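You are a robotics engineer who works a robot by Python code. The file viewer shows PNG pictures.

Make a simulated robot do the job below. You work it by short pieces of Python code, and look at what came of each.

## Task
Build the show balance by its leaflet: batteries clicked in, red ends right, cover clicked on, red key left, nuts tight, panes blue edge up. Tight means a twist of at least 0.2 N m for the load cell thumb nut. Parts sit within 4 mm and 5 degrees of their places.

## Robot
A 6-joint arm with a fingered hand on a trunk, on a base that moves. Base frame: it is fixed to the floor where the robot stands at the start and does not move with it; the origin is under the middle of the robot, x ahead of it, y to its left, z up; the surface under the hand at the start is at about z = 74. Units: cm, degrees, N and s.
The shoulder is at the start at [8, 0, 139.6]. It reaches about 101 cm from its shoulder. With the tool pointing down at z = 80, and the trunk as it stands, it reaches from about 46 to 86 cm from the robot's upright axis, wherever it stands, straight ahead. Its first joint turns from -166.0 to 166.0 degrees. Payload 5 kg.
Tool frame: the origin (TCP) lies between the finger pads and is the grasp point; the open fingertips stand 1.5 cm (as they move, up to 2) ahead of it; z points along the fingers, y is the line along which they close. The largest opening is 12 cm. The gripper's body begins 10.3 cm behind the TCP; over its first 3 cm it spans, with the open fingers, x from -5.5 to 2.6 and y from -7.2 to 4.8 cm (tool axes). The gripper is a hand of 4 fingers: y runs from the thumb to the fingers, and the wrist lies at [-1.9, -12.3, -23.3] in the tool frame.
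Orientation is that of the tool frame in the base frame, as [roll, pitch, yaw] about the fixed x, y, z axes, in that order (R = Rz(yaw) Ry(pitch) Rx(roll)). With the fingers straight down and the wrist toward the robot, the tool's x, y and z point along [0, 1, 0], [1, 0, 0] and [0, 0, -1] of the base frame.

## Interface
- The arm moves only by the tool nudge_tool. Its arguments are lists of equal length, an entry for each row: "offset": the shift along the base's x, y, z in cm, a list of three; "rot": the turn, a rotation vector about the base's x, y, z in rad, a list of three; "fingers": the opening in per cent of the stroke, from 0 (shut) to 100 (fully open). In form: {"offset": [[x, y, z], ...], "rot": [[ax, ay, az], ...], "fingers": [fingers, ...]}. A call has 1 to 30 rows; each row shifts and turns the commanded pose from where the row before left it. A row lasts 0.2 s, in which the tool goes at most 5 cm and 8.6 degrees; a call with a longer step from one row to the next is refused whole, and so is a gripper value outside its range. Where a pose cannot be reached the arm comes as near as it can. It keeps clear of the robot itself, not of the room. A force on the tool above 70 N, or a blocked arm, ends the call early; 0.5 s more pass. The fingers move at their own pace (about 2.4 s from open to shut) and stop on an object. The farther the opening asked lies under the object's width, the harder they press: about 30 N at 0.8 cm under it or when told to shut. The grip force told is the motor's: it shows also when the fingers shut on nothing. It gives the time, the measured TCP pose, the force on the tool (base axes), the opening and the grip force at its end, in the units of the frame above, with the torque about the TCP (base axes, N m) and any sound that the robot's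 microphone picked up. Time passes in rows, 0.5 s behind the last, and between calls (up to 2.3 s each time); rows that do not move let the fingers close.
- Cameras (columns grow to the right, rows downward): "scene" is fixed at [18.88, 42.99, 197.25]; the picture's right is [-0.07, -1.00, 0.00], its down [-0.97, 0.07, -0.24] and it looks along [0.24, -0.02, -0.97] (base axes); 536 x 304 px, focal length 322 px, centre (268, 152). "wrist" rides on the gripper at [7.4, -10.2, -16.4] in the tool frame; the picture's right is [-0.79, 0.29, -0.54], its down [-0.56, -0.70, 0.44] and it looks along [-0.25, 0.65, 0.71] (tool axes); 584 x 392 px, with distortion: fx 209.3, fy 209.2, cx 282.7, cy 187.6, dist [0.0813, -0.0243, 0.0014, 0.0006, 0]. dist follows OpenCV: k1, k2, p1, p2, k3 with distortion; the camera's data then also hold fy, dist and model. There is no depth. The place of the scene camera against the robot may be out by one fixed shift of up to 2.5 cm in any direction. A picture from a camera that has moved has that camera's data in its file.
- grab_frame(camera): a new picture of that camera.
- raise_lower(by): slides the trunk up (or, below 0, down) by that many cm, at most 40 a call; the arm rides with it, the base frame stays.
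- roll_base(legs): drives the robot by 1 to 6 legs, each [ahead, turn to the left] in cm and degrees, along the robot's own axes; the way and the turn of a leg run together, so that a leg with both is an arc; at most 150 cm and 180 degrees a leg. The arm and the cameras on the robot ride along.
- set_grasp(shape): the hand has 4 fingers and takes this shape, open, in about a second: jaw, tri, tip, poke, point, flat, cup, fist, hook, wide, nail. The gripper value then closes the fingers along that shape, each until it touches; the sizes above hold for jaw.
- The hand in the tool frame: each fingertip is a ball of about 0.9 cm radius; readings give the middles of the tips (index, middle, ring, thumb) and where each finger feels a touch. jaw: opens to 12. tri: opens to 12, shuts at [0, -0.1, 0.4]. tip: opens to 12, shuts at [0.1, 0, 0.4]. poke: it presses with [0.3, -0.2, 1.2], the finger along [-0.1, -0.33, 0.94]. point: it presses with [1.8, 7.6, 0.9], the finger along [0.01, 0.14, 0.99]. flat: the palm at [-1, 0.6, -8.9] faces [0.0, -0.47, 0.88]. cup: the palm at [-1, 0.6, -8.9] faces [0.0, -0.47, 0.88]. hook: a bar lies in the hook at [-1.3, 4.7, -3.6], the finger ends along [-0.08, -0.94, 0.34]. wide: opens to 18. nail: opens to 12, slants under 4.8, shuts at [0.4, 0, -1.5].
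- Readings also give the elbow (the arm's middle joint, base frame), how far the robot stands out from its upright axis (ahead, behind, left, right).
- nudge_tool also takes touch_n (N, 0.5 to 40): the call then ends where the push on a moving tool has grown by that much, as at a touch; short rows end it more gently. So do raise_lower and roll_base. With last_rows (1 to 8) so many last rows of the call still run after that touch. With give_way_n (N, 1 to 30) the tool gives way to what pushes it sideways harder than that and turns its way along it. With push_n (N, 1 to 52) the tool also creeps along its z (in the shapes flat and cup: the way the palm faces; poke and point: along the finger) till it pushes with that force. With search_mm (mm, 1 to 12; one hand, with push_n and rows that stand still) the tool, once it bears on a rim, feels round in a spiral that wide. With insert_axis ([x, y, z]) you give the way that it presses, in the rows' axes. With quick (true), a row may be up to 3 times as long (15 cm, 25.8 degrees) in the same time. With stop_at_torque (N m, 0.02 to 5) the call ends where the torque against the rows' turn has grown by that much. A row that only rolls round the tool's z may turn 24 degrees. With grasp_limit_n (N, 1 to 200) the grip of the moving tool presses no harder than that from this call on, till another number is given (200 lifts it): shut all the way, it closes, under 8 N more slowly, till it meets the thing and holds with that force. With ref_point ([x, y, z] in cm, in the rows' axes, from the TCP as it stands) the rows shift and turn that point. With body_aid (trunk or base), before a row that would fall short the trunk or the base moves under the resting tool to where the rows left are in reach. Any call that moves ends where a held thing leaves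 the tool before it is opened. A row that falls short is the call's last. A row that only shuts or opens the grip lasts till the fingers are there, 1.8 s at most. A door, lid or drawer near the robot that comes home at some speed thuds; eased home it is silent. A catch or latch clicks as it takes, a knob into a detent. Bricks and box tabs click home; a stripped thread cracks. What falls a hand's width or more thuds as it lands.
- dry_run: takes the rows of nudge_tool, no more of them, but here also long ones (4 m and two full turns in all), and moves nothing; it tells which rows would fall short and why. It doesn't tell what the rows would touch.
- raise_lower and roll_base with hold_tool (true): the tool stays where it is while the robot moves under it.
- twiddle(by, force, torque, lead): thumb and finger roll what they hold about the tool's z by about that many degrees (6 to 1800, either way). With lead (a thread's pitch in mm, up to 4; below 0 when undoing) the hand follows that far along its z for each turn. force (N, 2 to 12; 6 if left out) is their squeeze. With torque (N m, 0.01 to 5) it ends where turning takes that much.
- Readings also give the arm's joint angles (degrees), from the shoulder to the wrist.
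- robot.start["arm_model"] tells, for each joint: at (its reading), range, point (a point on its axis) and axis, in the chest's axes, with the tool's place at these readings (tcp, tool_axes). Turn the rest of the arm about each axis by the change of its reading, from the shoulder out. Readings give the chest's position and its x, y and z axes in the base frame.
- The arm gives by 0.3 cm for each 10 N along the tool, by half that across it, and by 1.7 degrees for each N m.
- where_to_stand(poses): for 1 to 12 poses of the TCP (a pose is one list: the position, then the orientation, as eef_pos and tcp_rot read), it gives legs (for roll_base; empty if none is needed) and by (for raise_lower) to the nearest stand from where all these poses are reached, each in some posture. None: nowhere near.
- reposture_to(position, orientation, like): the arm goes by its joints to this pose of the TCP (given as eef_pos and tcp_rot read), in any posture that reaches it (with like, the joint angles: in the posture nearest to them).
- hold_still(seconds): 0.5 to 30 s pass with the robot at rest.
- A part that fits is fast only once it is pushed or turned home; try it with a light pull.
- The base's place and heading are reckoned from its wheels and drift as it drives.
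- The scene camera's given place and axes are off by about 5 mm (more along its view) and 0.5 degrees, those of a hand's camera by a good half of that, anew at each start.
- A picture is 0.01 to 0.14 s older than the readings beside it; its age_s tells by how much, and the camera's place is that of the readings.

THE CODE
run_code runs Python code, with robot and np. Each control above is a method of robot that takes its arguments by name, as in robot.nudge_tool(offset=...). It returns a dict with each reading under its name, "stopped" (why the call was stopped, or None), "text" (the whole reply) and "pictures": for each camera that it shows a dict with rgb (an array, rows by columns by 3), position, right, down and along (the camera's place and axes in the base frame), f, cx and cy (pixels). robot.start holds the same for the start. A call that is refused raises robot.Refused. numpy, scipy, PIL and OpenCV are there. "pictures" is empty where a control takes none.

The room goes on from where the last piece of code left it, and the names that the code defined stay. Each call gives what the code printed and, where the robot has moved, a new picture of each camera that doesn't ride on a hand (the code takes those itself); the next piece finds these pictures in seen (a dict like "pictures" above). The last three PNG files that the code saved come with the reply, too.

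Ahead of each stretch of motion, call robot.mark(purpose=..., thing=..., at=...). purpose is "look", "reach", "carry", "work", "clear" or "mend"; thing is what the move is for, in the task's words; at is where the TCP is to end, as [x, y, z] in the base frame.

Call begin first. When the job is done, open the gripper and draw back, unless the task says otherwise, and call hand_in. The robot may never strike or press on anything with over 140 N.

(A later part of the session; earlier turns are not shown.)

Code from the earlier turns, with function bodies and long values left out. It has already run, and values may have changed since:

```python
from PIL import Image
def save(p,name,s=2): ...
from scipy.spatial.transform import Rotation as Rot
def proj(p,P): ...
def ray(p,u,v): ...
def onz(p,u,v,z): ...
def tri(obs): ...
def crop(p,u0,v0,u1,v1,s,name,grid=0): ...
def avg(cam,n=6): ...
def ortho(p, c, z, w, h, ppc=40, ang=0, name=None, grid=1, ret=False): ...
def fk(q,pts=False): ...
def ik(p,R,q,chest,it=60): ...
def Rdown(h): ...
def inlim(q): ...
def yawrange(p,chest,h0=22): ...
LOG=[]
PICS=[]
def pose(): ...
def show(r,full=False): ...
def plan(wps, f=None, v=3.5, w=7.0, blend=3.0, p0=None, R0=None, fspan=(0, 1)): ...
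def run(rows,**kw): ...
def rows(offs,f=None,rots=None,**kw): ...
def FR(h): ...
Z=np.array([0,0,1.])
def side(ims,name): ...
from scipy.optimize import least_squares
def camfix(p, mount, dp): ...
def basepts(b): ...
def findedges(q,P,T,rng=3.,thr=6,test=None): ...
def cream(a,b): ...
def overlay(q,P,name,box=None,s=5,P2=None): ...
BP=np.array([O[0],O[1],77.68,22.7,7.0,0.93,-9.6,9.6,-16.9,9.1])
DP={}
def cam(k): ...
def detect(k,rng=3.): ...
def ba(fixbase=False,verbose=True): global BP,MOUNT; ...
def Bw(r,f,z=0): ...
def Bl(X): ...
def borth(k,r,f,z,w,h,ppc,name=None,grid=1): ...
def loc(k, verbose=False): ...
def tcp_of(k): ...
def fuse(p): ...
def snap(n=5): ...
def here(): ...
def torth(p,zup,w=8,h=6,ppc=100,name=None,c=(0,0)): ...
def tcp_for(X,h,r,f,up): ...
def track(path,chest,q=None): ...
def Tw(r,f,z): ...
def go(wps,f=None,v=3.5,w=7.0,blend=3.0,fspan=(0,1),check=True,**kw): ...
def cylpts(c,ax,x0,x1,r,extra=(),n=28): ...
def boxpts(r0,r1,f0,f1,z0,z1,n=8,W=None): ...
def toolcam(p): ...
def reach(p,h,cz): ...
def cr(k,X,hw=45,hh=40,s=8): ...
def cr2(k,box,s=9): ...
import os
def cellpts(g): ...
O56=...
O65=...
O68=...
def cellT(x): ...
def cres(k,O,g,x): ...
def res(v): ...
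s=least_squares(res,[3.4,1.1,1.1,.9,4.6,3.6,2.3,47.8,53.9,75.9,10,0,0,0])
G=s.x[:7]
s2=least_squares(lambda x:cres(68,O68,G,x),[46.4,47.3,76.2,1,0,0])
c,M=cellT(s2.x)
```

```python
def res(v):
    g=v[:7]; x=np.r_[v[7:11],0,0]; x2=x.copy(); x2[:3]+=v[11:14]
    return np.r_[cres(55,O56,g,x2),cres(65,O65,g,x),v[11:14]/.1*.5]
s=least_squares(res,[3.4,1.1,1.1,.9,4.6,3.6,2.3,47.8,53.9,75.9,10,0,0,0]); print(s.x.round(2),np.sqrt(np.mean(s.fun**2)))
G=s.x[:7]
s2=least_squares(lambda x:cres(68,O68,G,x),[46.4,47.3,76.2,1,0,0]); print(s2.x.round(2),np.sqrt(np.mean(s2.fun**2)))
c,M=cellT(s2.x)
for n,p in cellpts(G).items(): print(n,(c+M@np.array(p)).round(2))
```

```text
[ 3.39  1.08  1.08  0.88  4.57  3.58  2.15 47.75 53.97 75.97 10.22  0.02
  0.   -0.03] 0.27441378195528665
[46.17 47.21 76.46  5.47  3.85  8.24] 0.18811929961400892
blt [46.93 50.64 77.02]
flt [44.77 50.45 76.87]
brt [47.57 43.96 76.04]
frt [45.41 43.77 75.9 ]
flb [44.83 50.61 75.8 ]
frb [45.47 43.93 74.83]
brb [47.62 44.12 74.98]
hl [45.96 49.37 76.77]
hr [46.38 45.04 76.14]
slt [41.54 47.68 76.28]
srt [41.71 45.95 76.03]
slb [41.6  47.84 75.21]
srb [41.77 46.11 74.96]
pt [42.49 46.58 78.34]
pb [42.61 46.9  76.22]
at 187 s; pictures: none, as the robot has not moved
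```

```python
CX=s2.x.copy(); c,M=cellT(CX)
a=c+M@np.array([0,-4.57,-.35]); b=c+M@np.array([0,1.08,-.55]); mid=(a+b)/2; hh=np.degrees(np.arctan2(b[1]-a[1],b[0]-a[0])); print(a,b,mid,hh)
print(reach([mid[0],mid[1],76.3],hh,131.2))
F,R=FR(hh); T=mid+.1*F; T[2]=80.9
robot.mark(purpose='mend',thing='load cell',at=[float(T[0]),float(T[1]),76.35])
r=go([(T,Rdown(hh))],f=60,v=2.5,w=7)
p=snap(); q=loc(len(PICS)-1)
P=np.array([c+M@np.array(x) for x in cellpts(G).values()])
overlay(q,P,'a.png',s=9); save(p,'b.png',2)
```

```text
[41.643 46.868 75.808] [47.271 47.38  75.987] [44.457 47.124 75.898] 5.204630796138199
(88, -84, 0.01, True)
t189.5 pos [44.52, 47.03, 80.77] h 5.2 z [-0.0, 0.002, -1.0] F [-0.9, 0.2, -0.2] M [-0.03, -0.02, -0.02] w 7.13 gf 0.1 stop: None
    fingertips: [[0.0, 4.46, 0.52], [-1.07, -0.42, -5.5], [-3.26, -0.89, -6.67], [-0.04, -4.58, 0.4]]
    joints allow a turn about the tool's z of: [60.0, -180.0]
pic 69
loc 69 [ 0.044  0.087  0.089 -0.088 -0.036  0.   ] 25 rms 0.54
at 189 s; pictures: scene, a.png, b.png
```

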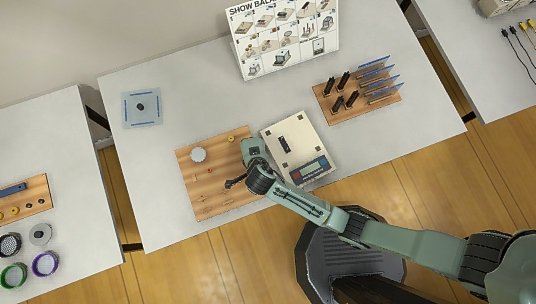

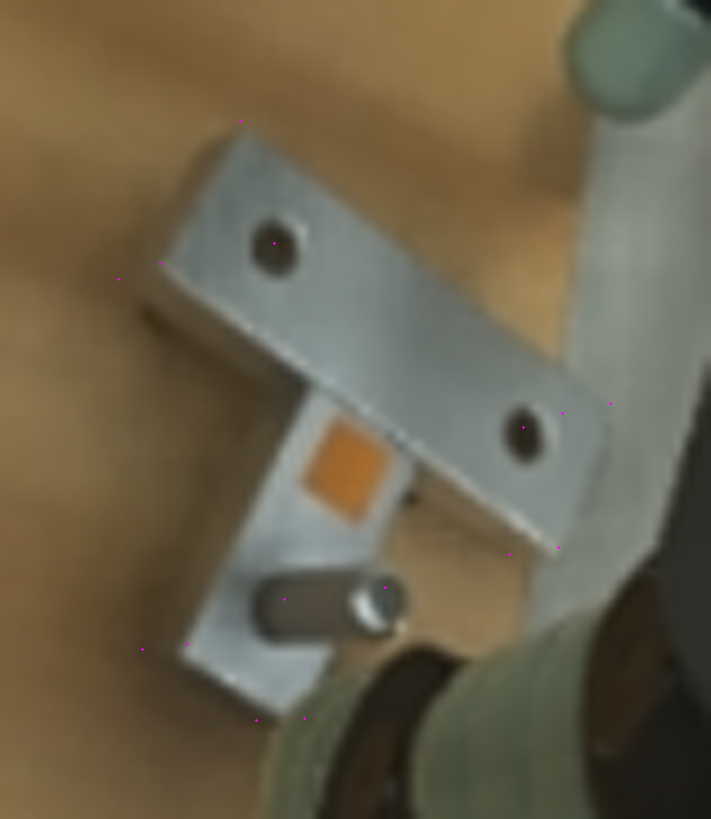

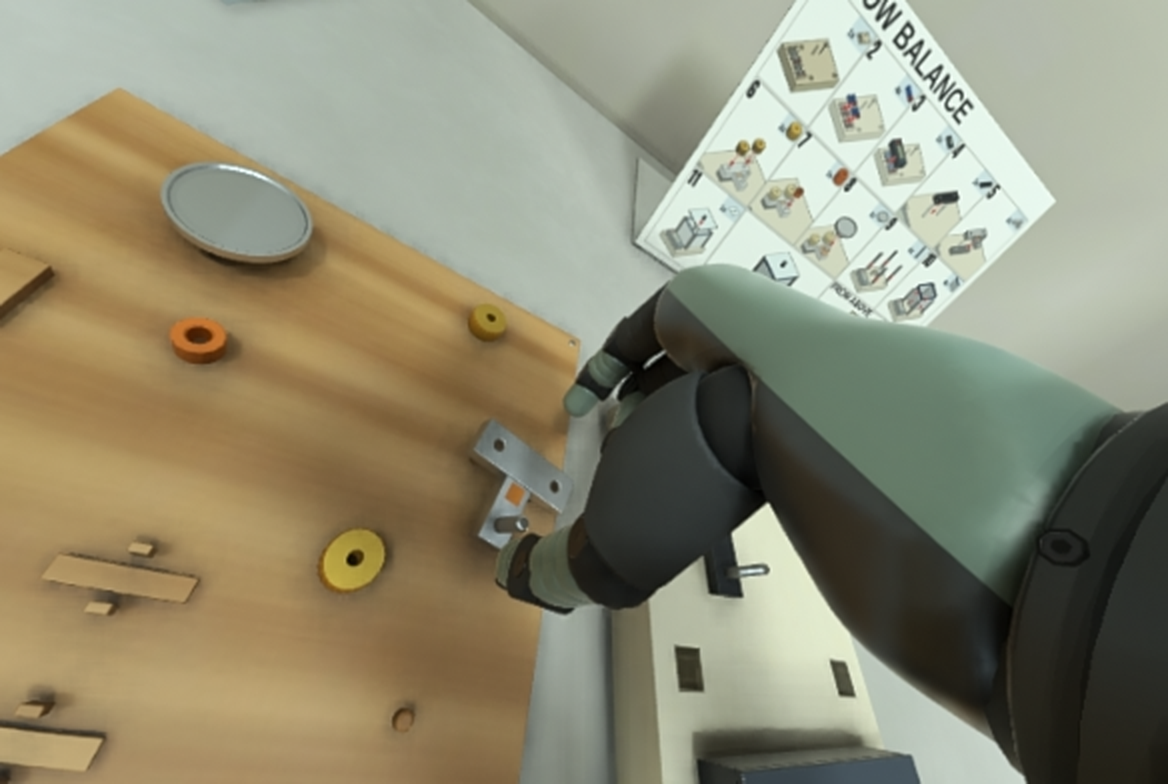

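```python
q=cam(69); P=cellpts(G); c,M=cellT(CX)
d=dict(blt=(2,9),flt=(0,3),hl=(0,4),hr=(0,7),frt=(-1,8),brt=(2,6),slt=(-7,9),pt=(-7,16),pb=(-3,7))
O69={n:proj(q,c+M@np.array(P[n]))+np.array(v)/9 for n,v in d.items()}
def res(v):
    x=v[:6]; x2=x.copy(); x2[:3]+=v[6:9]
    return np.r_[cres(69,O69,G,x),cres(68,O68,G,x2),v[6:9]/.06*.3]
s3=least_squares(res,np.r_[CX,0,0,0]); print(s3.x.round(2),np.sqrt(np.mean(s3.fun**2)))
CX=s3.x[:6]; c,M=cellT(CX)
for n in ('frb','brb','srb','slt','srt','blt','brt'): print(n,(c+M@np.array(P[n])).round(2))
a=c+M@np.array([0,-4.57,-.35]); b=c+M@np.array([0,1.08,-.55]); mid=(a+b)/2; hh=np.degrees(np.arctan2(b[1]-a[1],b[0]-a[0])); print(a,b,mid,hh, here()[0])
```

```text
[46.09 47.17 76.45  5.38  4.88  8.31  0.09  0.03  0.01] 0.2260778688357617
frb [45.41 43.9  74.81]
brb [47.56 44.08 74.99]
srb [41.71 46.09 74.88]
slt [41.47 47.66 76.2 ]
srt [41.63 45.93 75.94]
blt [46.85 50.59 77.04]
brt [47.48 43.91 76.06]
[41.578 46.847 75.725] [47.203 47.336 76.003] [44.39  47.091 75.864] 4.9732197714907755 [44.585 47.043 80.953]
at 189 s; pictures: none, as the robot has not moved
```

```python
F,R=FR(hh); T=mid+.07*F; T[2]=76.42
Rt=Rot.from_rotvec(np.radians(2)*R).as_matrix()@Rdown(hh)   # index side up by 2 deg
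print(Rt[:,1])
robot.mark(purpose='mend',thing='load cell',at=T.tolist())
r=go([(T+[0,0,2.2],Rt),(T+[0,0,.3],Rt)],v=1.5,w=4,blend=1.0)
r=rows([[0,0,-.12]]*5,touch_n=2)
p=snap(); q=loc(len(PICS)-1)
Pw=np.array([c+M@np.array(x) for x in cellpts(G).values()])
overlay(q,Pw,'a.png',s=9)
```

```text
[0.996 0.087 0.035]
t190.9 pos [44.36, 47.23, 76.68] h 5.0 z [0.033, 0.005, -0.999] F [-0.2, 0.2, 0.1] M [-0.01, 0.01, 0.02] w 7.13 gf 0.1 stop: None
    fingertips: [[0.0, 4.46, 0.52], [-1.07, -0.42, -5.5], [-3.26, -0.89, -6.67], [-0.04, -4.58, 0.4]]
    joints allow a turn about the tool's z of: [90.0, -170.0]
t192.4 pos [44.35, 47.17, 76.42] h 5.0 z [0.031, 0.004, -1.0] F [0.6, -0.1, 0.6] M [-0.02, 0.02, -0.01] w 7.14 gf 0.0 stop: stopped in row 5: the force on the tool changed by as much as was asked; the commanded pose now lies on the row's line, as far along as the tool got
    fingertips: [[0.0, 4.46, 0.52], [-1.07, -0.42, -5.5], [-3.26, -0.89, -6.67], [-0.04, -4.58, 0.4]]
    touch: [-, -, -, [0.46, -5.28, 1.51]]
    joints allow a turn about the tool's z of: [90.0, -170.0]
    stopped in row 5: the force on the tool changed by as much as was asked; the commanded pose now lies on the row's line, as far along as the tool got
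pic 70
loc 70 [-0.024  0.088  0.005 -0.074 -0.016  0.003] 13 rms 0.72
at 192 s; pictures: scene, a.png
```

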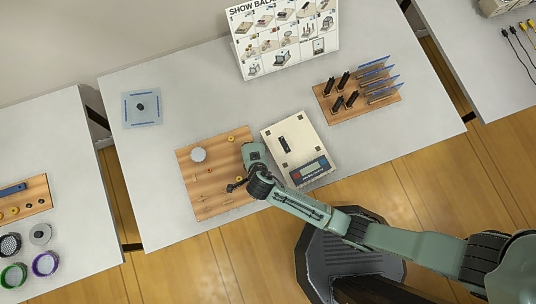

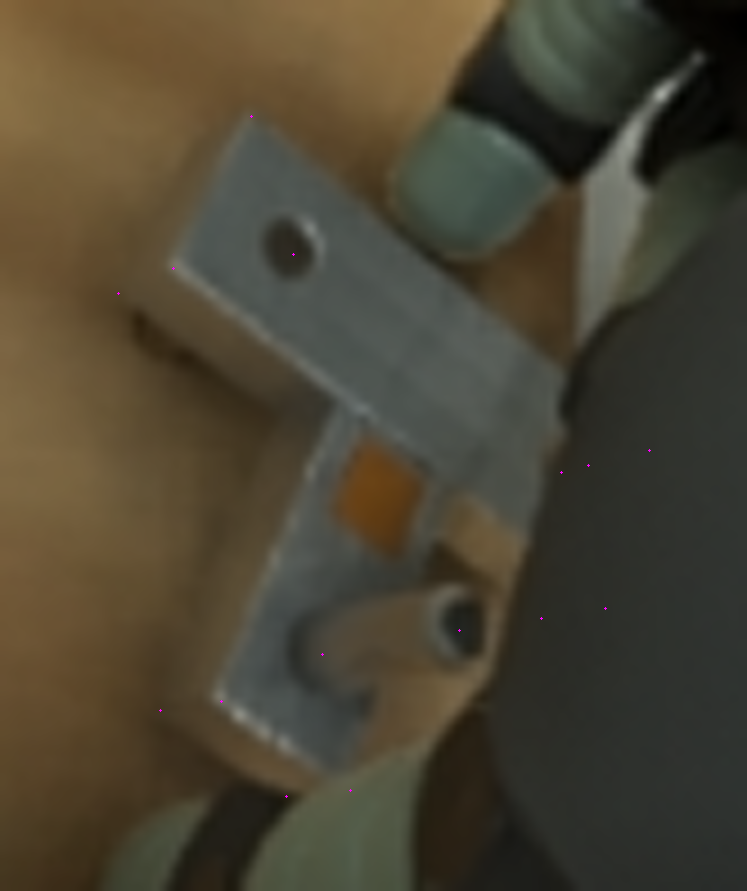

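```python
r=rows([[0,0,0]]*2,f=0,grasp_limit_n=6,push_n=3)
p=snap()
if r['grasp_force']<4.5: r=rows([[0,0,0]]*1,f=0)
robot.mark(purpose='carry',thing='load cell',at=(Bw(-1.85,0,2.1)).tolist())
r=rows([[0,0,.3],[0,0,.6],[0,0,.8],[0,0,.8],[0,0,.8],[0,0,.6]])
p=snap()
side([cr2(len(PICS)-2,(240,180,315,272)),cr2(len(PICS)-1,(240,180,315,272))],'a.png'); os.remove('t.png')
```

```text
t194.7 pos [44.33, 47.15, 76.37] h 4.9 z [0.03, 0.003, -1.0] F [0.6, -1.1, 2.5] M [-0.03, 0.11, -0.01] w 5.23 gf 6.5 stop: None
    mean force: [-0.38, -0.32, 3.17]
    fingertips: [[0.03, 3.3, 0.51], [-1.1, -0.37, -6.89], [-3.34, -0.71, -7.73], [-0.04, -3.78, 0.27]]
    touch: [[0.04, 2.69, 0.48], -, -, [0.12, -3.52, 0.66]]
    joints allow a turn about the tool's z of: [90.0, -170.0]
pic 71
t196.3 pos [44.35, 47.07, 80.22] h 4.9 z [0.034, 0.006, -0.999] F [-0.3, 0.7, -1.3] M [0.0, 0.0, -0.02] w 5.23 gf 6.1 stop: None
    fingertips: [[0.03, 3.3, 0.51], [-1.15, -0.22, -6.85], [-3.3, -0.47, -7.78], [-0.04, -3.78, 0.27]]
    touch: [[0.0, 2.61, 0.48], -, -, [0.0, -2.96, 0.35]]
    joints allow a turn about the tool's z of: [60.0, -190.0]
pic 72
at 196 s; pictures: scene, a.png
```

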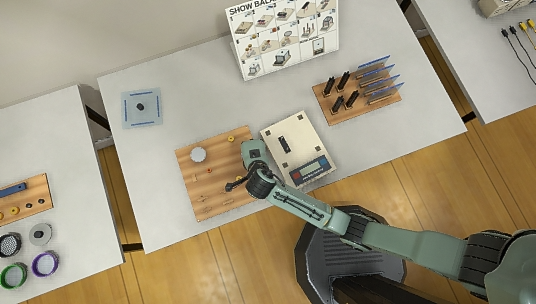

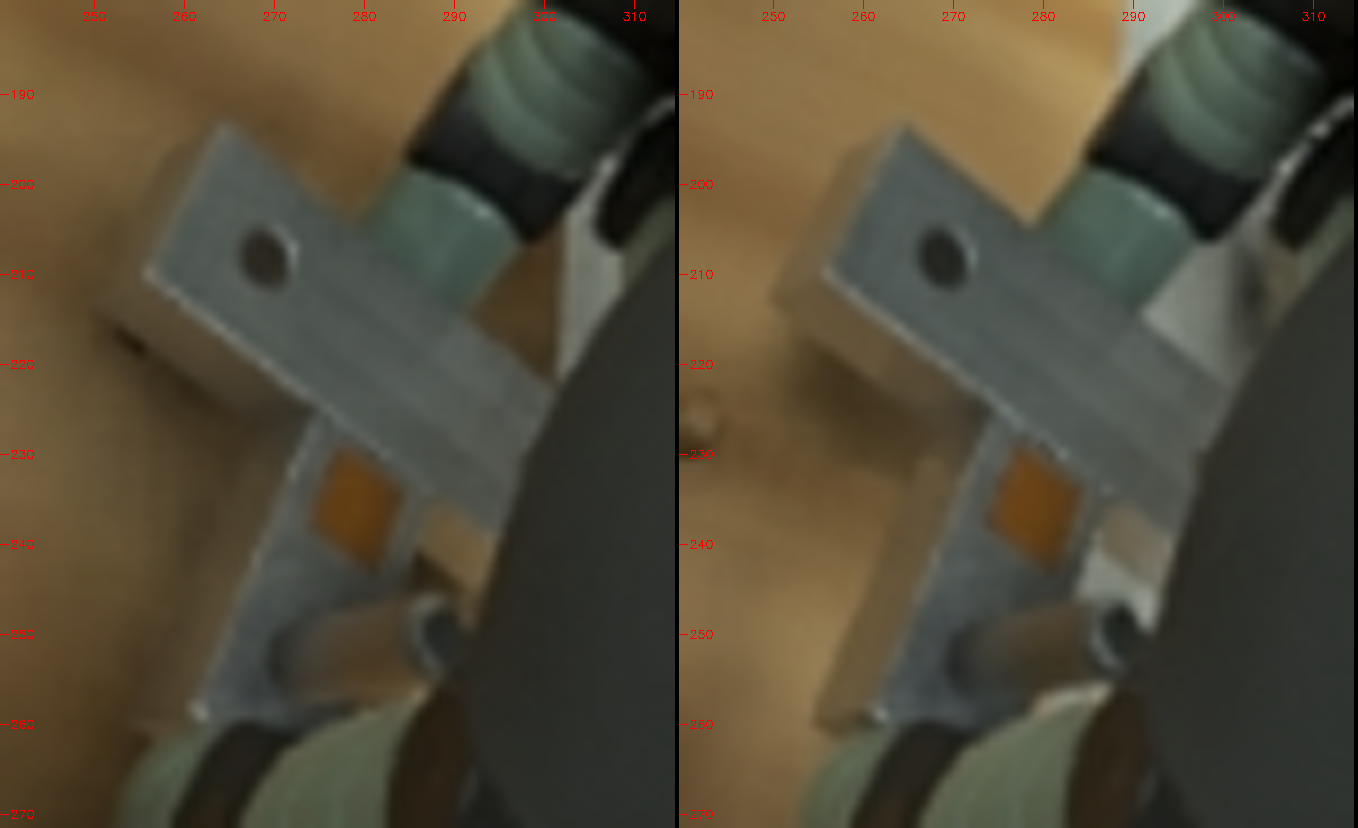

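```python
def cellpts2(g):
    P=cellpts(g); P['ilt']=(-g[3],-g[1],0); return P
def cres(k,O,g,x):
    P=cellpts2(g); c,M=cellT(x); q=cam(k) if isinstance(k,int) else k
    return np.concatenate([proj(q,c+M@np.array(P[n]))-O[n] for n in O])
def px(x,y,x0=679,o=(240,180),s=9): return np.array([o[0]+(x-x0)/s-.5,o[1]+y/s-.5])
O72=dict(blt=px(903,120),flt=px(822,272),flb=px(770,300),hl=px(943,258),slt=px(873,715),slb=px(815,726),pt=px(1121,636),pb=px(980,660),ilt=px(994,408))
tc=toolcam(PICS[72])
# prior from pic 70 (cell at rest) in the tool's view frame (r=-x,f=y,up=-z)
p70=PICS[70]; tp=p70['tp']+DP[70][:3]; A=p70['tR']@np.diag([-1,1,-1.])
c,M=cellT(CX); print('prior pos',A.T@(c-tp),'axes',(A.T@M).round(3))
def res(x): return np.r_[cres(tc,O72,G,x)/.35,(x[2]-0.0)/.08,(x[4]-3)/1.5,(x[5]-8.3)/1.5]
```

```text
prior pos [ 0.201  1.699 -0.066] axes [[ 0.99   0.005  0.143]
 [ 0.002  0.999 -0.053]
 [-0.143  0.053  0.988]]
at 196 s; pictures: none, as the robot has not moved
```

```python
def res(x): return np.r_[cres(tc,O72,G,x)/.35,(x[2]+0.02)/.06,(x[4]-3)/1.0,(x[5]-8.3)/1.0]
s4=least_squares(res,[1.6,-.2,0,0,3,8.3]); print(s4.x.round(3),s4.fun.round(1))
s5=least_squares(lambda x:cres(tc,O72,G,x),s4.x); print(s5.x.round(3),s5.fun.round(2))
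MT=np.array([[0,1,0],[1,0,0],[0,0,-1.]])
def tool_for(xin,cw,Mw):
    # TCP pose that puts the held part (pose xin in toolcam frame) at (cw,Mw)
    ci,Mi=cellT(xin); ci=MT@ci; Mi=MT@Mi
    Rt=Mw@Mi.T; return cw-Rt@ci,Rt
XI=s4.x.copy()
cw,Mw=cellT(np.r_[Bw(-3.6,.02,3.6+1.1+.5),BP[3]+90,0,0])
T,Rt=tool_for(XI,cw,Mw); print(T,Rt.round(3))
p0,R0=here()
pl=plan([(np.r_[p0[:2]+[.3,-1.5],T[2]+.3],None),(T+[0,0,.4],Rt),(T,Rt)],None,2.5,6.,2.,p0,R0)
print(len(pl['offset'])); print(np.round(pl['offset'],2)); print(np.degrees(np.linalg.norm(pl['rot'],axis=1)).round(1))
print(robot.dry_run(**pl)['text'])
```

```text
[ 1.501 -0.084  0.011  0.625  2.203  8.48 ] [-0.9 -0.1  0.5  0.7 -0.8 -0.1  0.3  0.2  1.2 -0.9 -0.2 -1.  -0.8  0.4
 -0.7  1.   1.1 -0.   0.5 -0.8  0.2]
[ 1.446 -0.068  0.085  0.208  1.759  8.154] [-0.3  -0.09  0.15  0.09 -0.31 -0.06  0.14  0.03  0.38 -0.26 -0.13 -0.18
 -0.18 -0.01 -0.21  0.45  0.45  0.03]
[49.875 32.709 83.196] [[-0.912 -0.382  0.151]
 [-0.383  0.923  0.023]
 [-0.148 -0.037 -0.988]]
22
[[ 0.07 -0.34  0.74]
 [ 0.14 -0.67  1.35]
 [ 0.25 -0.86  1.06]
 [ 0.28 -0.71  0.09]
 [ 0.29 -0.7   0.01]
 [ 0.29 -0.7   0.01]
 [ 0.29 -0.7   0.01]
 [ 0.29 -0.7   0.01]
 [ 0.29 -0.7   0.01]
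 [ 0.29 -0.7   0.01]
 [ 0.29 -0.7   0.01]
 [ 0.29 -0.7   0.01]
 [ 0.29 -0.7   0.01]
 [ 0.29 -0.7   0.01]
 [ 0.29 -0.7   0.01]
 [ 0.29 -0.7   0.01]
 [ 0.29 -0.7   0.01]
 [ 0.29 -0.7   0.01]
 [ 0.29 -0.7   0.01]
 [ 0.29 -0.7   0.01]
 [ 0.18 -0.45 -0.06]
 [ 0.06 -0.14 -0.33]]
[0.  0.  3.2 5.9 5.9 5.9 5.9 5.9 5.9 5.9 5.9 5.9 5.9 5.9 5.9 5.9 5.9 5.9
 5.9 5.9 3.9 1. ]
every row is in reach
fingertips at the last pose, as now bent (base frame): [[48.8, 35.8, 82.6], [50.0, 32.8, 90.2], [52.0, 33.4, 91.5], [51.5, 29.2, 83.1]]
at 196 s; pictures: scene
```

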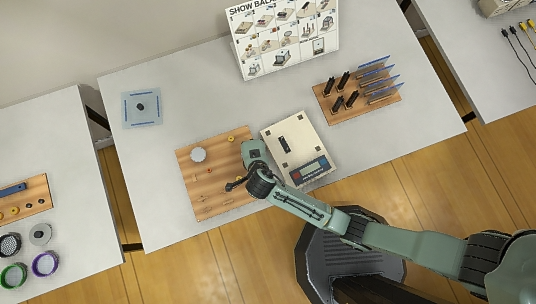

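```python
robot.mark(purpose='carry',thing='load cell',at=(T-[0,0,3.5]).tolist())
r=go([(np.r_[p0[:2]+[.3,-1.5],T[2]+.7],None),(T+[0,0,.7],Rt),(T,Rt)],v=2.5,w=6,blend=2.)
p=snap(); k=len(PICS)-1; q=loc(k)
def studpts():
    return np.vstack([[Bw(-3.6+.3*np.cos(a),.02+s*2.2+.3*np.sin(a),3.4) for a in np.linspace(0,6.28,12)]+[Bw(-3.6,.02+s*2.2,3.6)] for s in (-1,1)])
ci,Mi=cellT(XI); tp=p['tp']+DP[k][:3]
Pc=np.array([tp+p['tR']@MT@(ci+Mi@np.array(x)) for x in cellpts2(G).values()])
overlay(q,Pc,'a.png',box=(235,180,320,275),s=10,P2=studpts()); save(p,'b.png',2)
```

```text
t201.2 pos [49.95, 32.78, 83.22] h 112.3 z [0.153, 0.017, -0.988] F [0.3, -0.6, -0.7] M [0.03, 0.03, -0.02] w 5.16 gf 6.1 stop: None
    fingertips: [[-0.01, 3.39, 0.61], [-1.15, -0.22, -6.85], [-3.3, -0.47, -7.78], [-0.04, -3.78, 0.27]]
    touch: [[-0.03, 2.75, 0.56], -, -, [0.01, -3.0, 0.29]]
    joints allow a turn about the tool's z of: [170.0, -20.0]
pic 73
loc 73 [-0.026 -0.028 -0.06   0.013  0.006  0.105] 48 rms 0.60
at 201 s; pictures: scene, a.png, b.png
```

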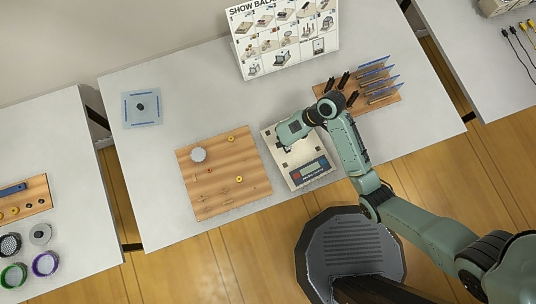

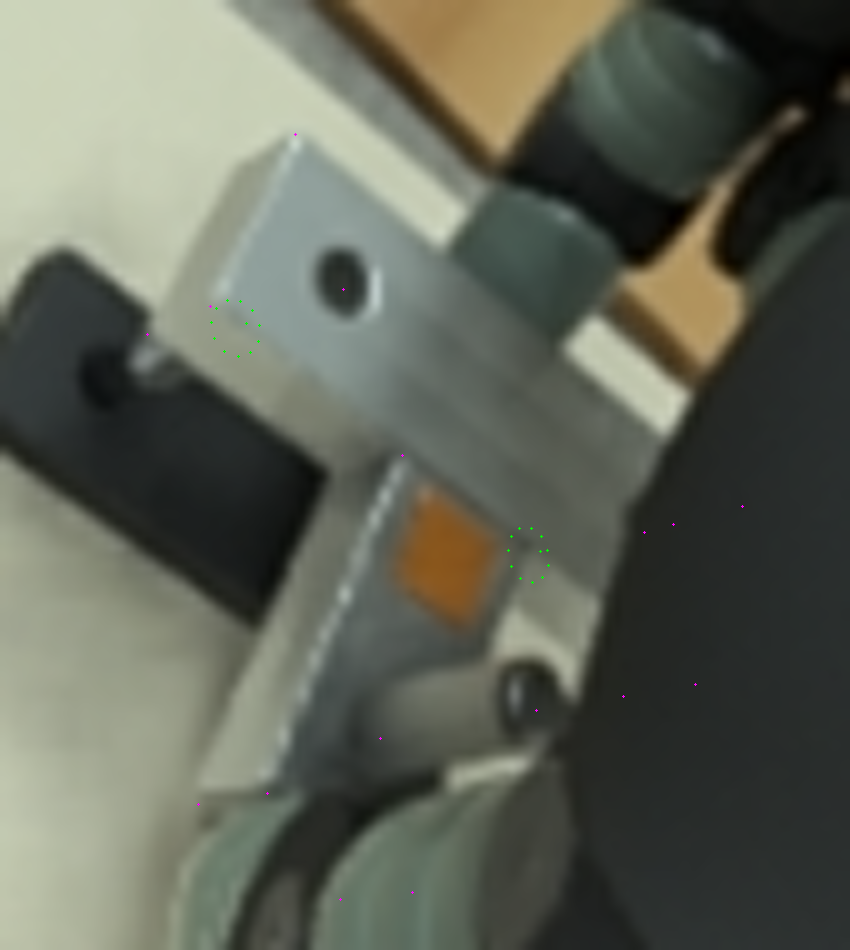

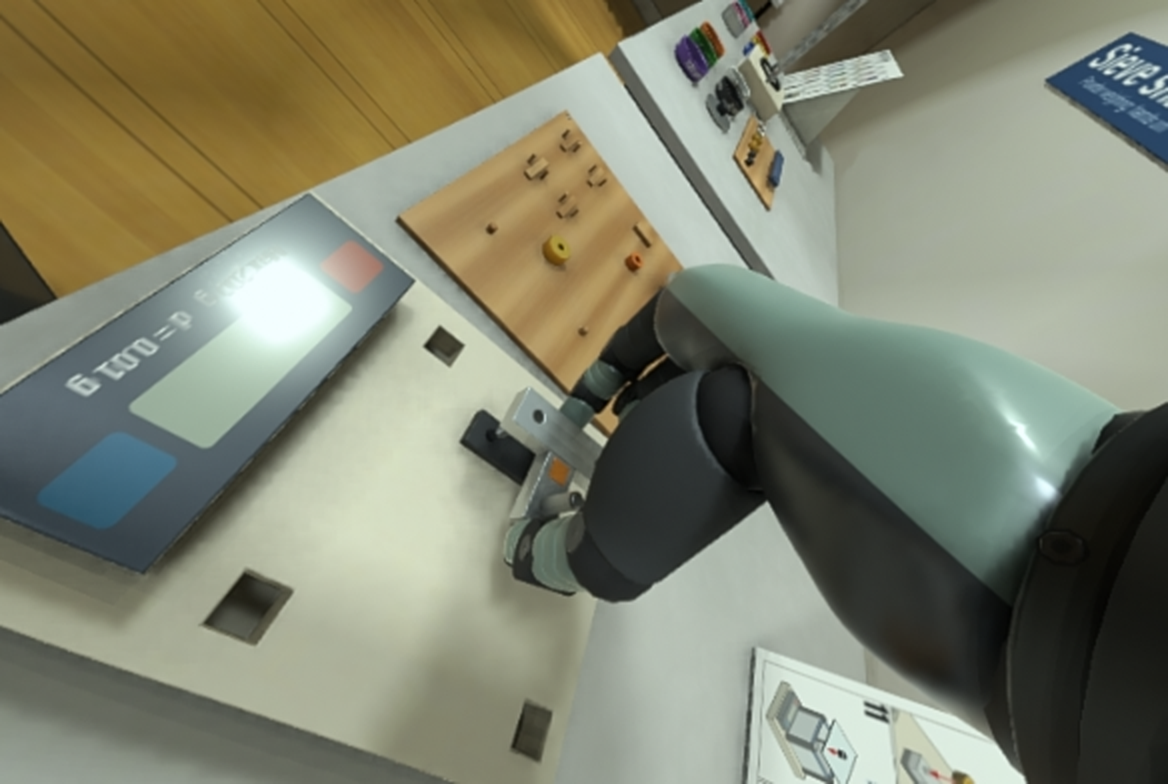

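```python
def cellpts2(g):
    P=cellpts(g); P['ilt']=(-g[3],-g[1],0); P['ilb']=(-g[3],-g[1],-g[2]); P['blb']=(-g[0],g[1],-g[2]); return P
px2=lambda x,y: px(x,y,0,(235,180),10)
O73=dict(blt=px2(297,134),flt=px2(214,300),flb=px2(155,325),blb=px2(238,165),hl=px2(344,283),slt=px2(268,783),slb=px2(197,790),pt=px2(531,698),ilt=px2(405,453),ilb=px2(333,470))
tc=toolcam(PICS[73])
def res(x): return np.r_[cres(tc,O73,G,x)/.35,(x[2]+0.03)/.06,(x[4]-2)/1.0,(x[5]-8.4)/1.0]
s4=least_squares(res,XI); print(s4.x.round(3),s4.fun.round(1))
s5=least_squares(lambda x:cres(tc,O73,G,x),s4.x); print(s5.x.round(3),s5.fun.round(2))
Rc=Rot.from_rotvec(np.radians(DP[73][3:])).as_matrix()@p['tR']
for x in (s4.x,s5.x):
    ci,Mi=cellT(x)
    for n in [(-2.2,0,-1.08),(2.2,0,-1.08),(0,-3.58,-1.08)]:
        print(Bl(tp+Rc@MT@(ci+Mi@np.array(n))).round(3))
```

```text
[ 1.58  -0.12  -0.089 -0.351  1.893  8.293] [ 0.6 -0.9 -0.4 -0.5 -1.2  0.7  0.1 -0.4  0.5  0.3 -0.6 -0.6  0.1  1.1
  0.6  0.3 -0.5 -1.   1.3  0.5 -1.  -0.1 -0.1]
[ 1.666 -0.156 -0.244 -0.023  1.97   9.08 ] [ 0.21 -0.11  0.02  0.   -0.33  0.28 -0.01 -0.07  0.12  0.24 -0.12 -0.36
  0.06  0.11  0.15  0.16 -0.34 -0.33  0.24  0.11]
[-3.692 -2.051  4.006]
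[-3.615  2.349  4.024]
[-0.074  0.086  4.047]
[-3.76  -2.006  3.885]
[-3.705  2.393  3.841]
[-0.153  0.149  3.894]
at 201 s; pictures: none, as the robot has not moved
```

```python
q=cam(73); print((proj(q,Bw(-3.6,-2.18,.72))-[235,180]+.5)*10)
FB,RB=FR(BP[3])
d=.065*RB-.135*FB
hc=Bw(-3.655,.15,4.0)
ref=hc-tp
offs=[d*.5-[0,0,.03],d*.5-[0,0,.03],[0,0,-.05],[0,0,-.1]]+[[0,0,-.15]]*6
rots=[[0,0,np.radians(.4)]]*2+[[0,0,0]]*8
robot.mark(purpose='carry',thing='load cell',at=(tp+d-[0,0,3.35]).tolist())
r=rows(offs,rots=rots,ref_point=ref.tolist(),touch_n=2.5)
p=snap(); k=len(PICS)-1; q=loc(k)
XI=s4.x.copy()
def showcell(k,name):
    p=PICS[k]; ci,Mi=cellT(XI); tp=p['tp']+DP[k][:3]; Rc=Rot.from_rotvec(np.radians(DP[k][3:])).as_matrix()@p['tR']
    Pc=np.array([tp+Rc@MT@(ci+Mi@np.array(x)) for x in cellpts2(G).values()])
    for n in [(-2.2,0,-1.08),(2.2,0,-1.08),(0,-3.58,-1.08)]: print(Bl(tp+Rc@MT@(ci+Mi@np.array(n))).round(3))
    overlay(cam(k),Pc,name,box=(235,180,320,275),s=10,P2=studpts())
showcell(k,'a.png')
```

```text
[101.55  384.992]
t203.6 pos [49.74, 32.61, 82.02] h 113.3 z [0.155, 0.019, -0.988] F [-0.4, 0.9, -0.9] M [-0.04, 0.02, -0.01] w 5.16 gf 6.2 stop: None
    fingertips: [[-0.01, 3.39, 0.61], [-1.15, -0.22, -6.85], [-3.3, -0.47, -7.78], [-0.04, -3.78, 0.27]]
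    touch: [[-0.03, 2.67, 0.51], -, -, [-0.05, -3.05, 0.33]]
    joints allow a turn about the tool's z of: [170.0, -20.0]
pic 74
loc 74 [ 0.035  0.003  0.026  0.013 -0.018  0.046] 48 rms 0.42
[-3.626 -2.195  2.861]
[-3.62   2.205  2.888]
[-0.043 -0.     2.913]
at 204 s; pictures: scene, a.png
```

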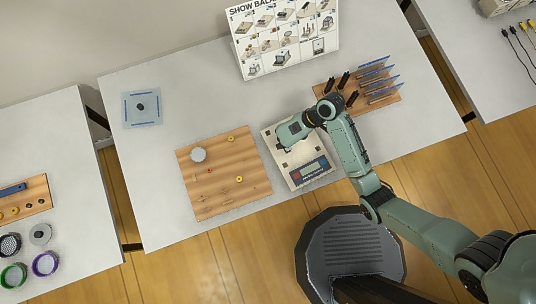

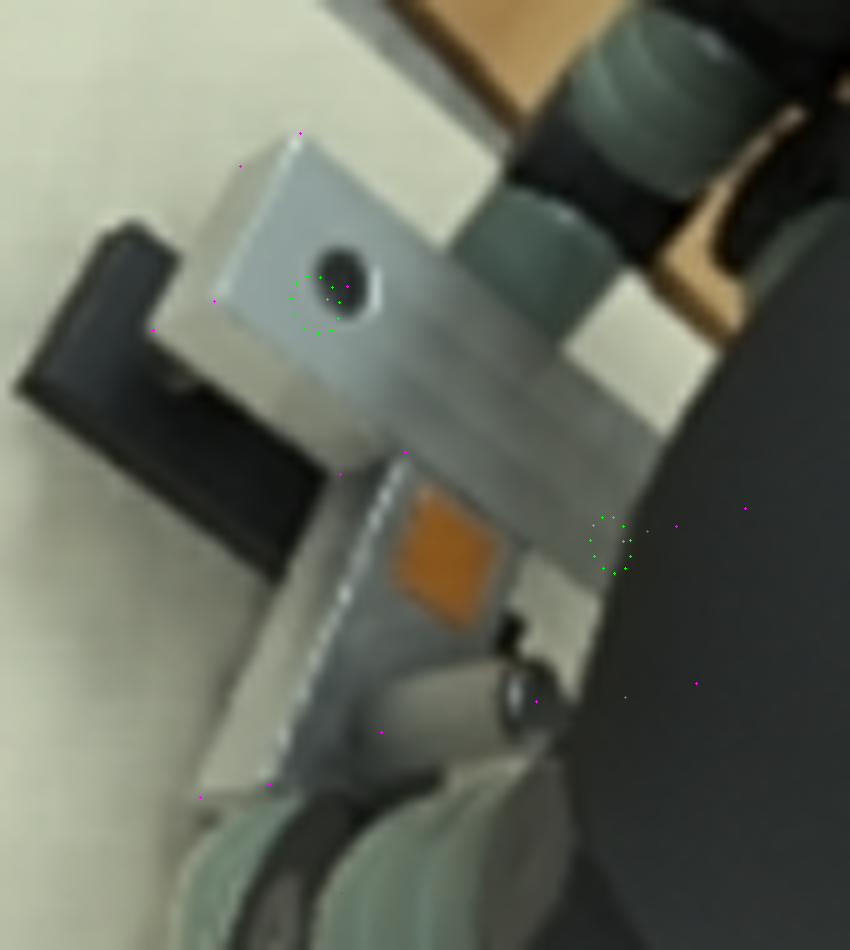

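```python
r=rows([[0,0,-.3]]*6+[[0,0,-.15]]*2+[[0,0,-.1]]*4,touch_n=3)
p=snap(); k=len(PICS)-1; q=loc(k); showcell(k,'a.png')
```

```text
t206.3 pos [49.92, 32.63, 80.02] h 113.2 z [0.153, 0.019, -0.988] F [0.6, 0.2, 0.9] M [0.0, -0.01, -0.01] w 5.22 gf 6.1 stop: stopped in row 11: the force on the tool changed by as much as was asked; the commanded pose now lies on the row's line, as far along as the tool got
    fingertips: [[-0.01, 3.39, 0.61], [-1.15, -0.22, -6.85], [-3.3, -0.47, -7.78], [-0.04, -3.78, 0.27]]
    touch: [[0.04, 2.65, 0.46], -, -, [-0.06, -3.02, 0.31]]
    joints allow a turn about the tool's z of: [170.0, -30.0]
    stopped in row 11: the force on the tool changed by as much as was asked; the commanded pose now lies on the row's line, as far along as the tool got
pic 75
loc 75 [-0.091 -0.015 -0.066  0.027 -0.001  0.035] 44 rms 0.54
[-3.604 -2.232  0.82 ]
[-3.591  2.168  0.838]
[-0.018 -0.043  0.861]
at 206 s; pictures: scene, a.png
```

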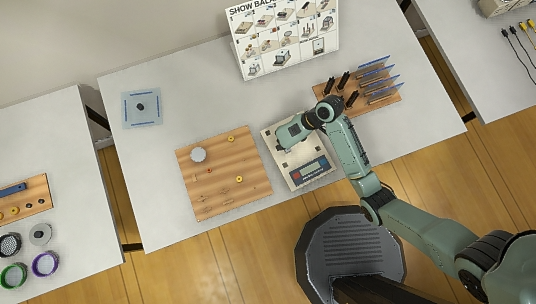

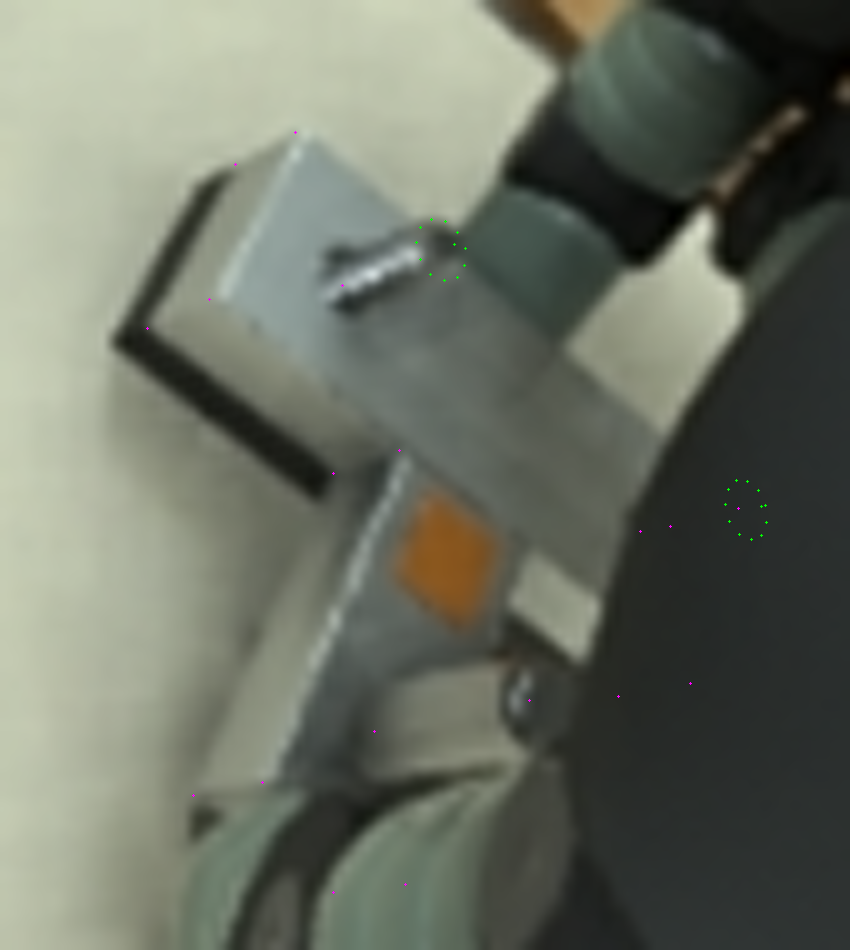

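```python
def crw(k,X,hw=22,s=12,P=None,P2=None):
    q=cam(k); u=proj(q,np.array(X)); u0,v0=max(0,int(u[0])-hw),max(0,int(u[1])-hw)
    return overlay(q,np.array([X]) if P is None else P,None,box=(u0,v0,u0+2*hw,v0+2*hw),s=s,P2=P2)
def ring(c,r,z,n=16): return np.array([[c[0]+r*np.cos(a),c[1]+r*np.sin(a),z] for a in np.linspace(0,2*np.pi,n,endpoint=False)])
N1=[37.9,52.0]; N2=[53.3,53]
ks=[65,66,68,69,70,73]
ims=[crw(k,[*N1,75.5],22,10,ring(N1,1.22,76.1),ring(N1,1.22,74.85)) for k in ks]
Image.fromarray(np.vstack([np.hstack(ims[:3]),np.hstack(ims[3:])])).save('a.png')
ks=[55,65,68,69,70,72]
ims=[crw(k,[*N2,75.5],18,12,ring(N2,1.22,76.1),ring(N2,1.22,74.85)) for k in ks]
Image.fromarray(np.vstack([np.hstack(ims[:3]),np.hstack(ims[3:])])).save('b.png')
```

```text
at 206 s; pictures: a.png, b.png
```

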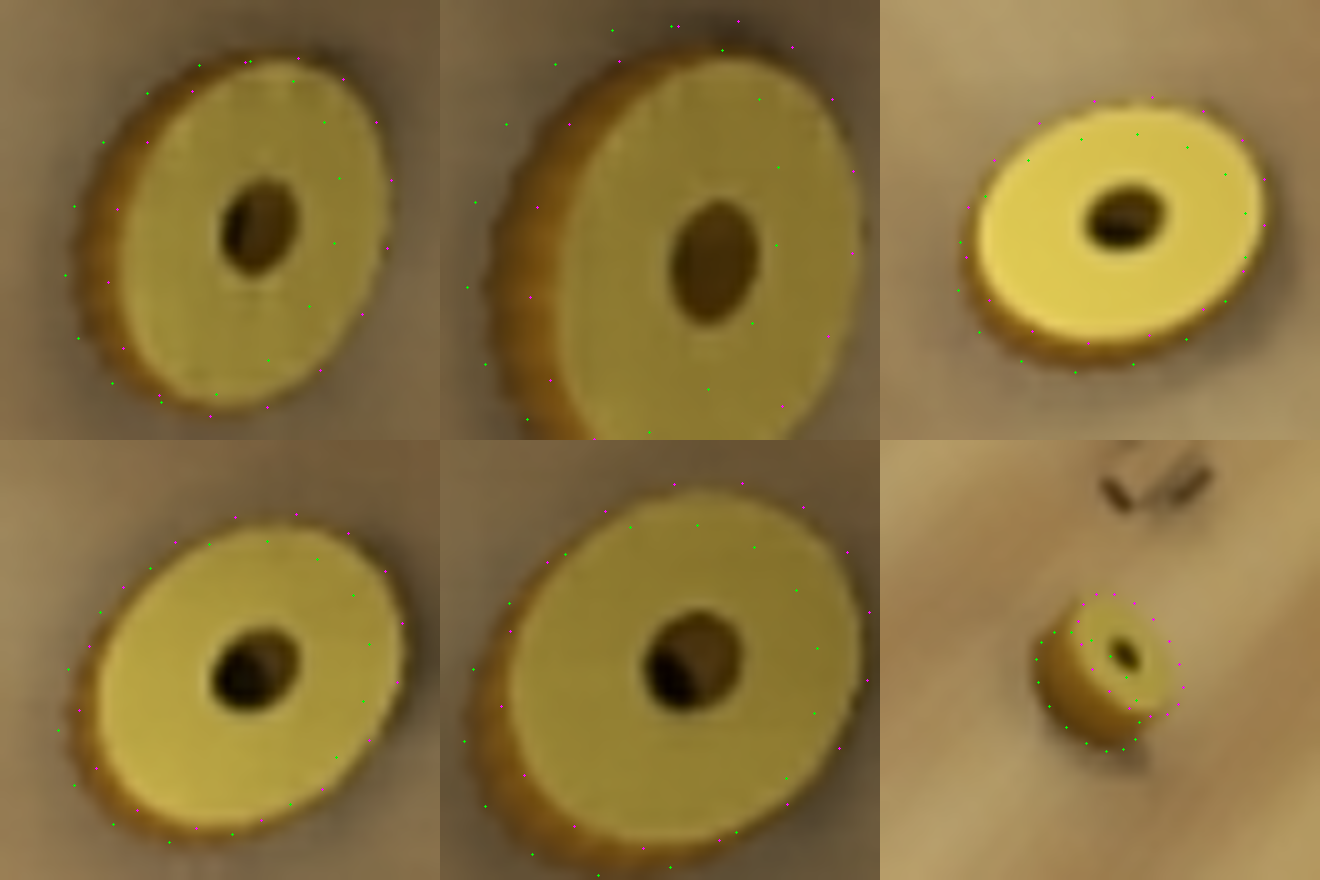

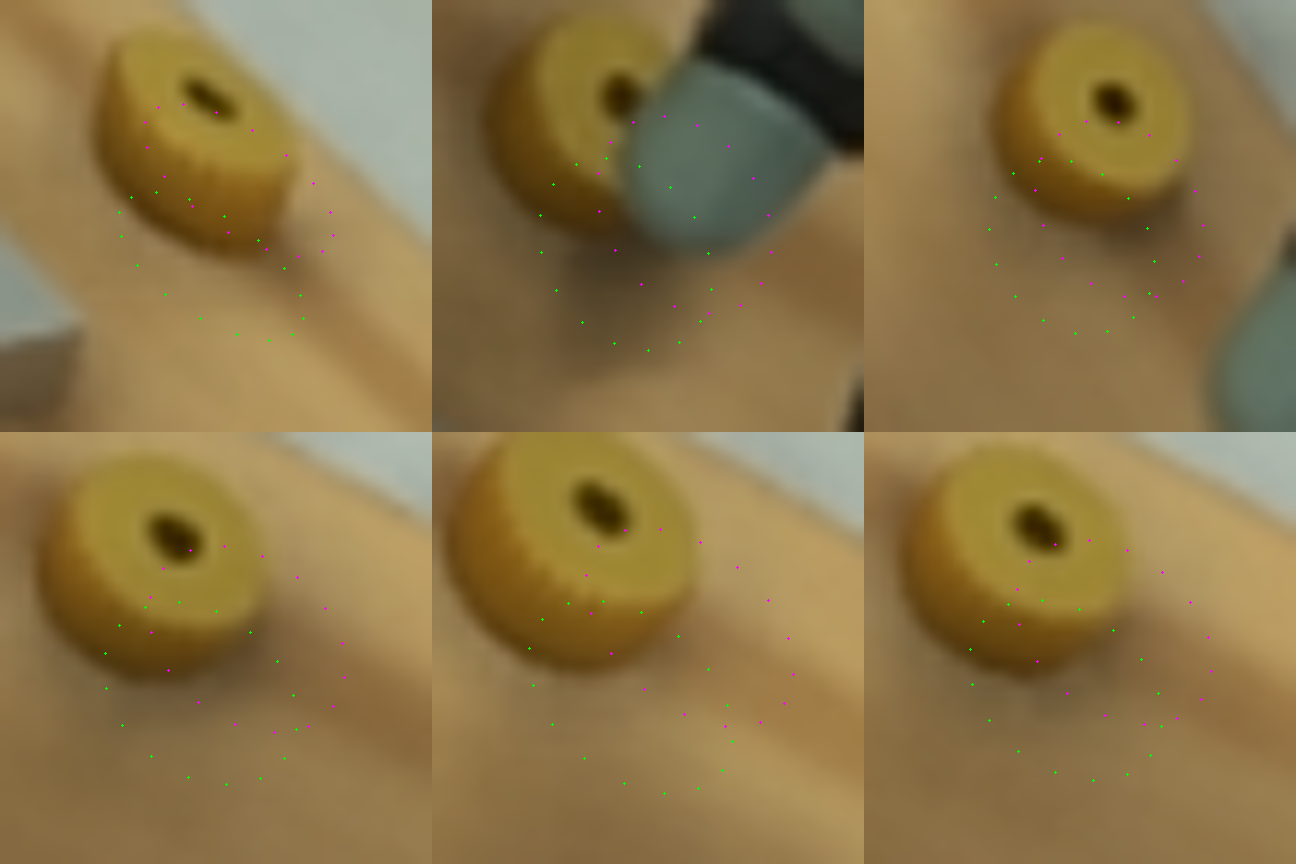

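```python
def obs(k,X,hw,s,x,y):
    q=cam(k); u=proj(q,np.array(X)); u0,v0=max(0,int(u[0])-hw),max(0,int(u[1])-hw); return (q,u0+x/s-.5,v0+y/s-.5)
X1=[*N1,75.5];X2=[*N2,75.5]
n1,e=tri([obs(68,X1,22,10,247,218),obs(69,X1,22,10,256,230),obs(73,X1,22,10,246,214),obs(70,X1,22,10,255,222),obs(65,X1,22,10,260,228)]); print(n1,np.round(e,2))
n2,e=tri([obs(55,X2,18,12,210,100),obs(68,X2,18,12,251,105),obs(69,X2,18,12,175,106),obs(70,X2,18,12,169,75),obs(72,X2,18,12,175,96)]); print(n2,np.round(e,2))
ks=[55,68,70]
ims=[crw(k,n2-[0,0,.6],14,16,ring(n2,1.19,n2[2],24),ring(n2,1.19,n2[2]-1.2,24)) for k in ks]
ks=[64,73,69]
ims2=[crw(k,n1-[0,0,.6],14 if k!=69 else 22,16 if k!=69 else 10,ring(n1,1.19,n1[2],24),ring(n1,1.19,n1[2]-1.2,24)) for k in ks]
side(ims,'a.png'); side(ims2,'b.png')
```

```text
[37.9   51.951 76.061] [[-0.51  0.41]
 [-0.4  -0.18]
 [ 0.26  0.23]
 [ 0.5  -0.1 ]
 [-0.16  0.41]]
[53.872 54.388 76.035] [[-0.11  0.07]
 [-0.07 -0.02]
 [-0.13 -0.41]
 [ 0.4   0.42]
 [-0.05 -0.07]]
at 206 s; pictures: a.png, b.png
```

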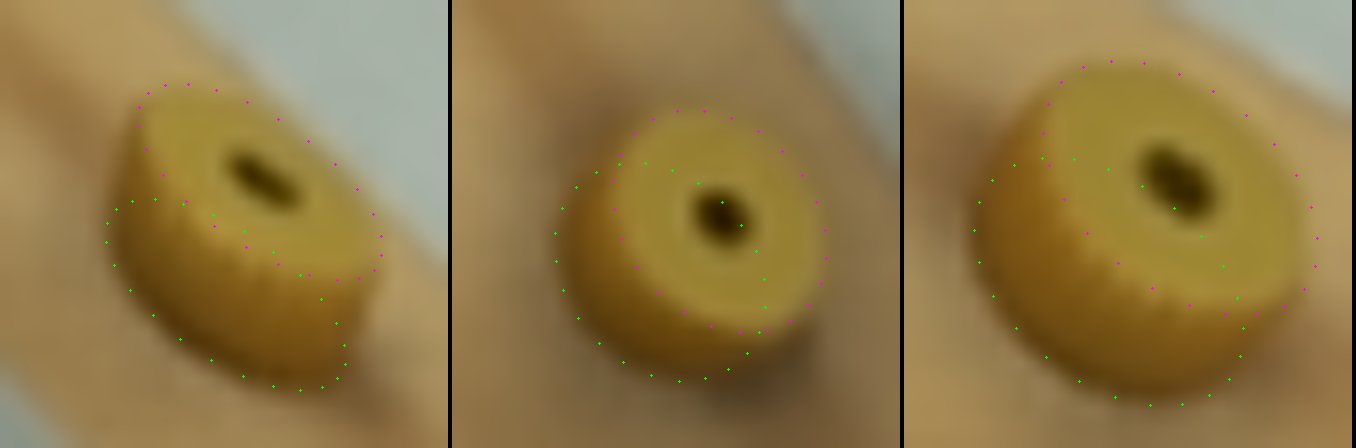

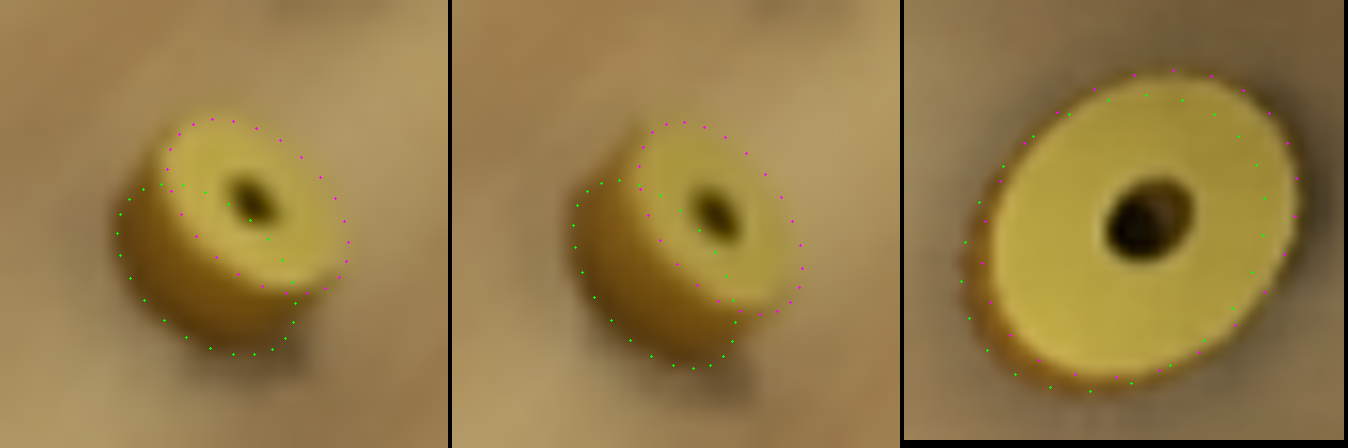

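```python
for nm,X in (('n1',n1),('n2',n2)):
    for h in (5,15,35,55,65,75,90):
        print(nm,h,reach([X[0],X[1],74.2],h,131.2),reach([X[0],X[1],78.5],h,131.2))
for f in (-2.2,2.2):
    for h in (-55,-45,-15,60,90,120): print(f,h,reach(Bw(-3.6,f,1.3),h,131.2),reach(Bw(-3.6,f,5),h,131.2))
```

```text
n1 5 (81, -85, 0.01, True) (87, -91, 0.01, True)
n1 15 (85, -80, 0.0, True) (90, -86, 0.0, True)
n1 35 (89, -72, 0.01, True) (95, -78, 0.01, True)
n1 55 (91, -68, 0.0, True) (96, -75, 0.0, True)
n1 65 (90, -68, 0.0, True) (95, -75, 0.0, True)
n1 75 (88, -69, 0.0, True) (94, -76, 0.0, True)
n1 90 (84, -73, 0.0, True) (89, -80, 0.0, True)
n2 5 (54, -69, 0.01, True) (62, -75, 0.01, True)
n2 15 (59, -65, 0.0, True) (66, -72, 0.0, True)
n2 35 (63, -59, 0.0, True) (70, -66, 0.01, True)
n2 55 (62, -58, 0.0, True) (69, -65, 0.0, True)
n2 65 (59, -59, 0.0, True) (66, -66, 0.0, True)
n2 75 (55, -60, 0.0, True) (63, -67, 0.0, True)
n2 90 (45, -64, 0.0, True) (54, -71, 0.0, True)
-2.2 -55 (87, -117, 0.0, False) (92, -121, 0.0, False)
-2.2 -45 (92, -112, 0.0, True) (96, -116, 0.0, False)
-2.2 -15 (104, -97, 0.0, True) (108, -102, 0.0, True)
-2.2 60 (109, -83, 0.0, True) (113, -88, 0.0, True)
-2.2 90 (99, -94, 0.0, True) (103, -99, 0.0, True)
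-2.2 120 (86, -107, 0.0, True) (90, -111, 0.0, True)
2.2 -55 (78, -113, 0.0, True) (83, -117, 0.0, False)
2.2 -45 (84, -108, 0.0, True) (88, -113, 0.0, True)
2.2 -15 (97, -94, 0.0, True) (101, -99, 0.0, True)
2.2 60 (101, -81, 0.0, True) (105, -86, 0.0, True)
2.2 90 (91, -92, 0.0, True) (95, -96, 0.0, True)
2.2 120 (76, -104, 0.0, True) (80, -108, 0.0, True)
at 206 s; pictures: none, as the robot has not moved
```

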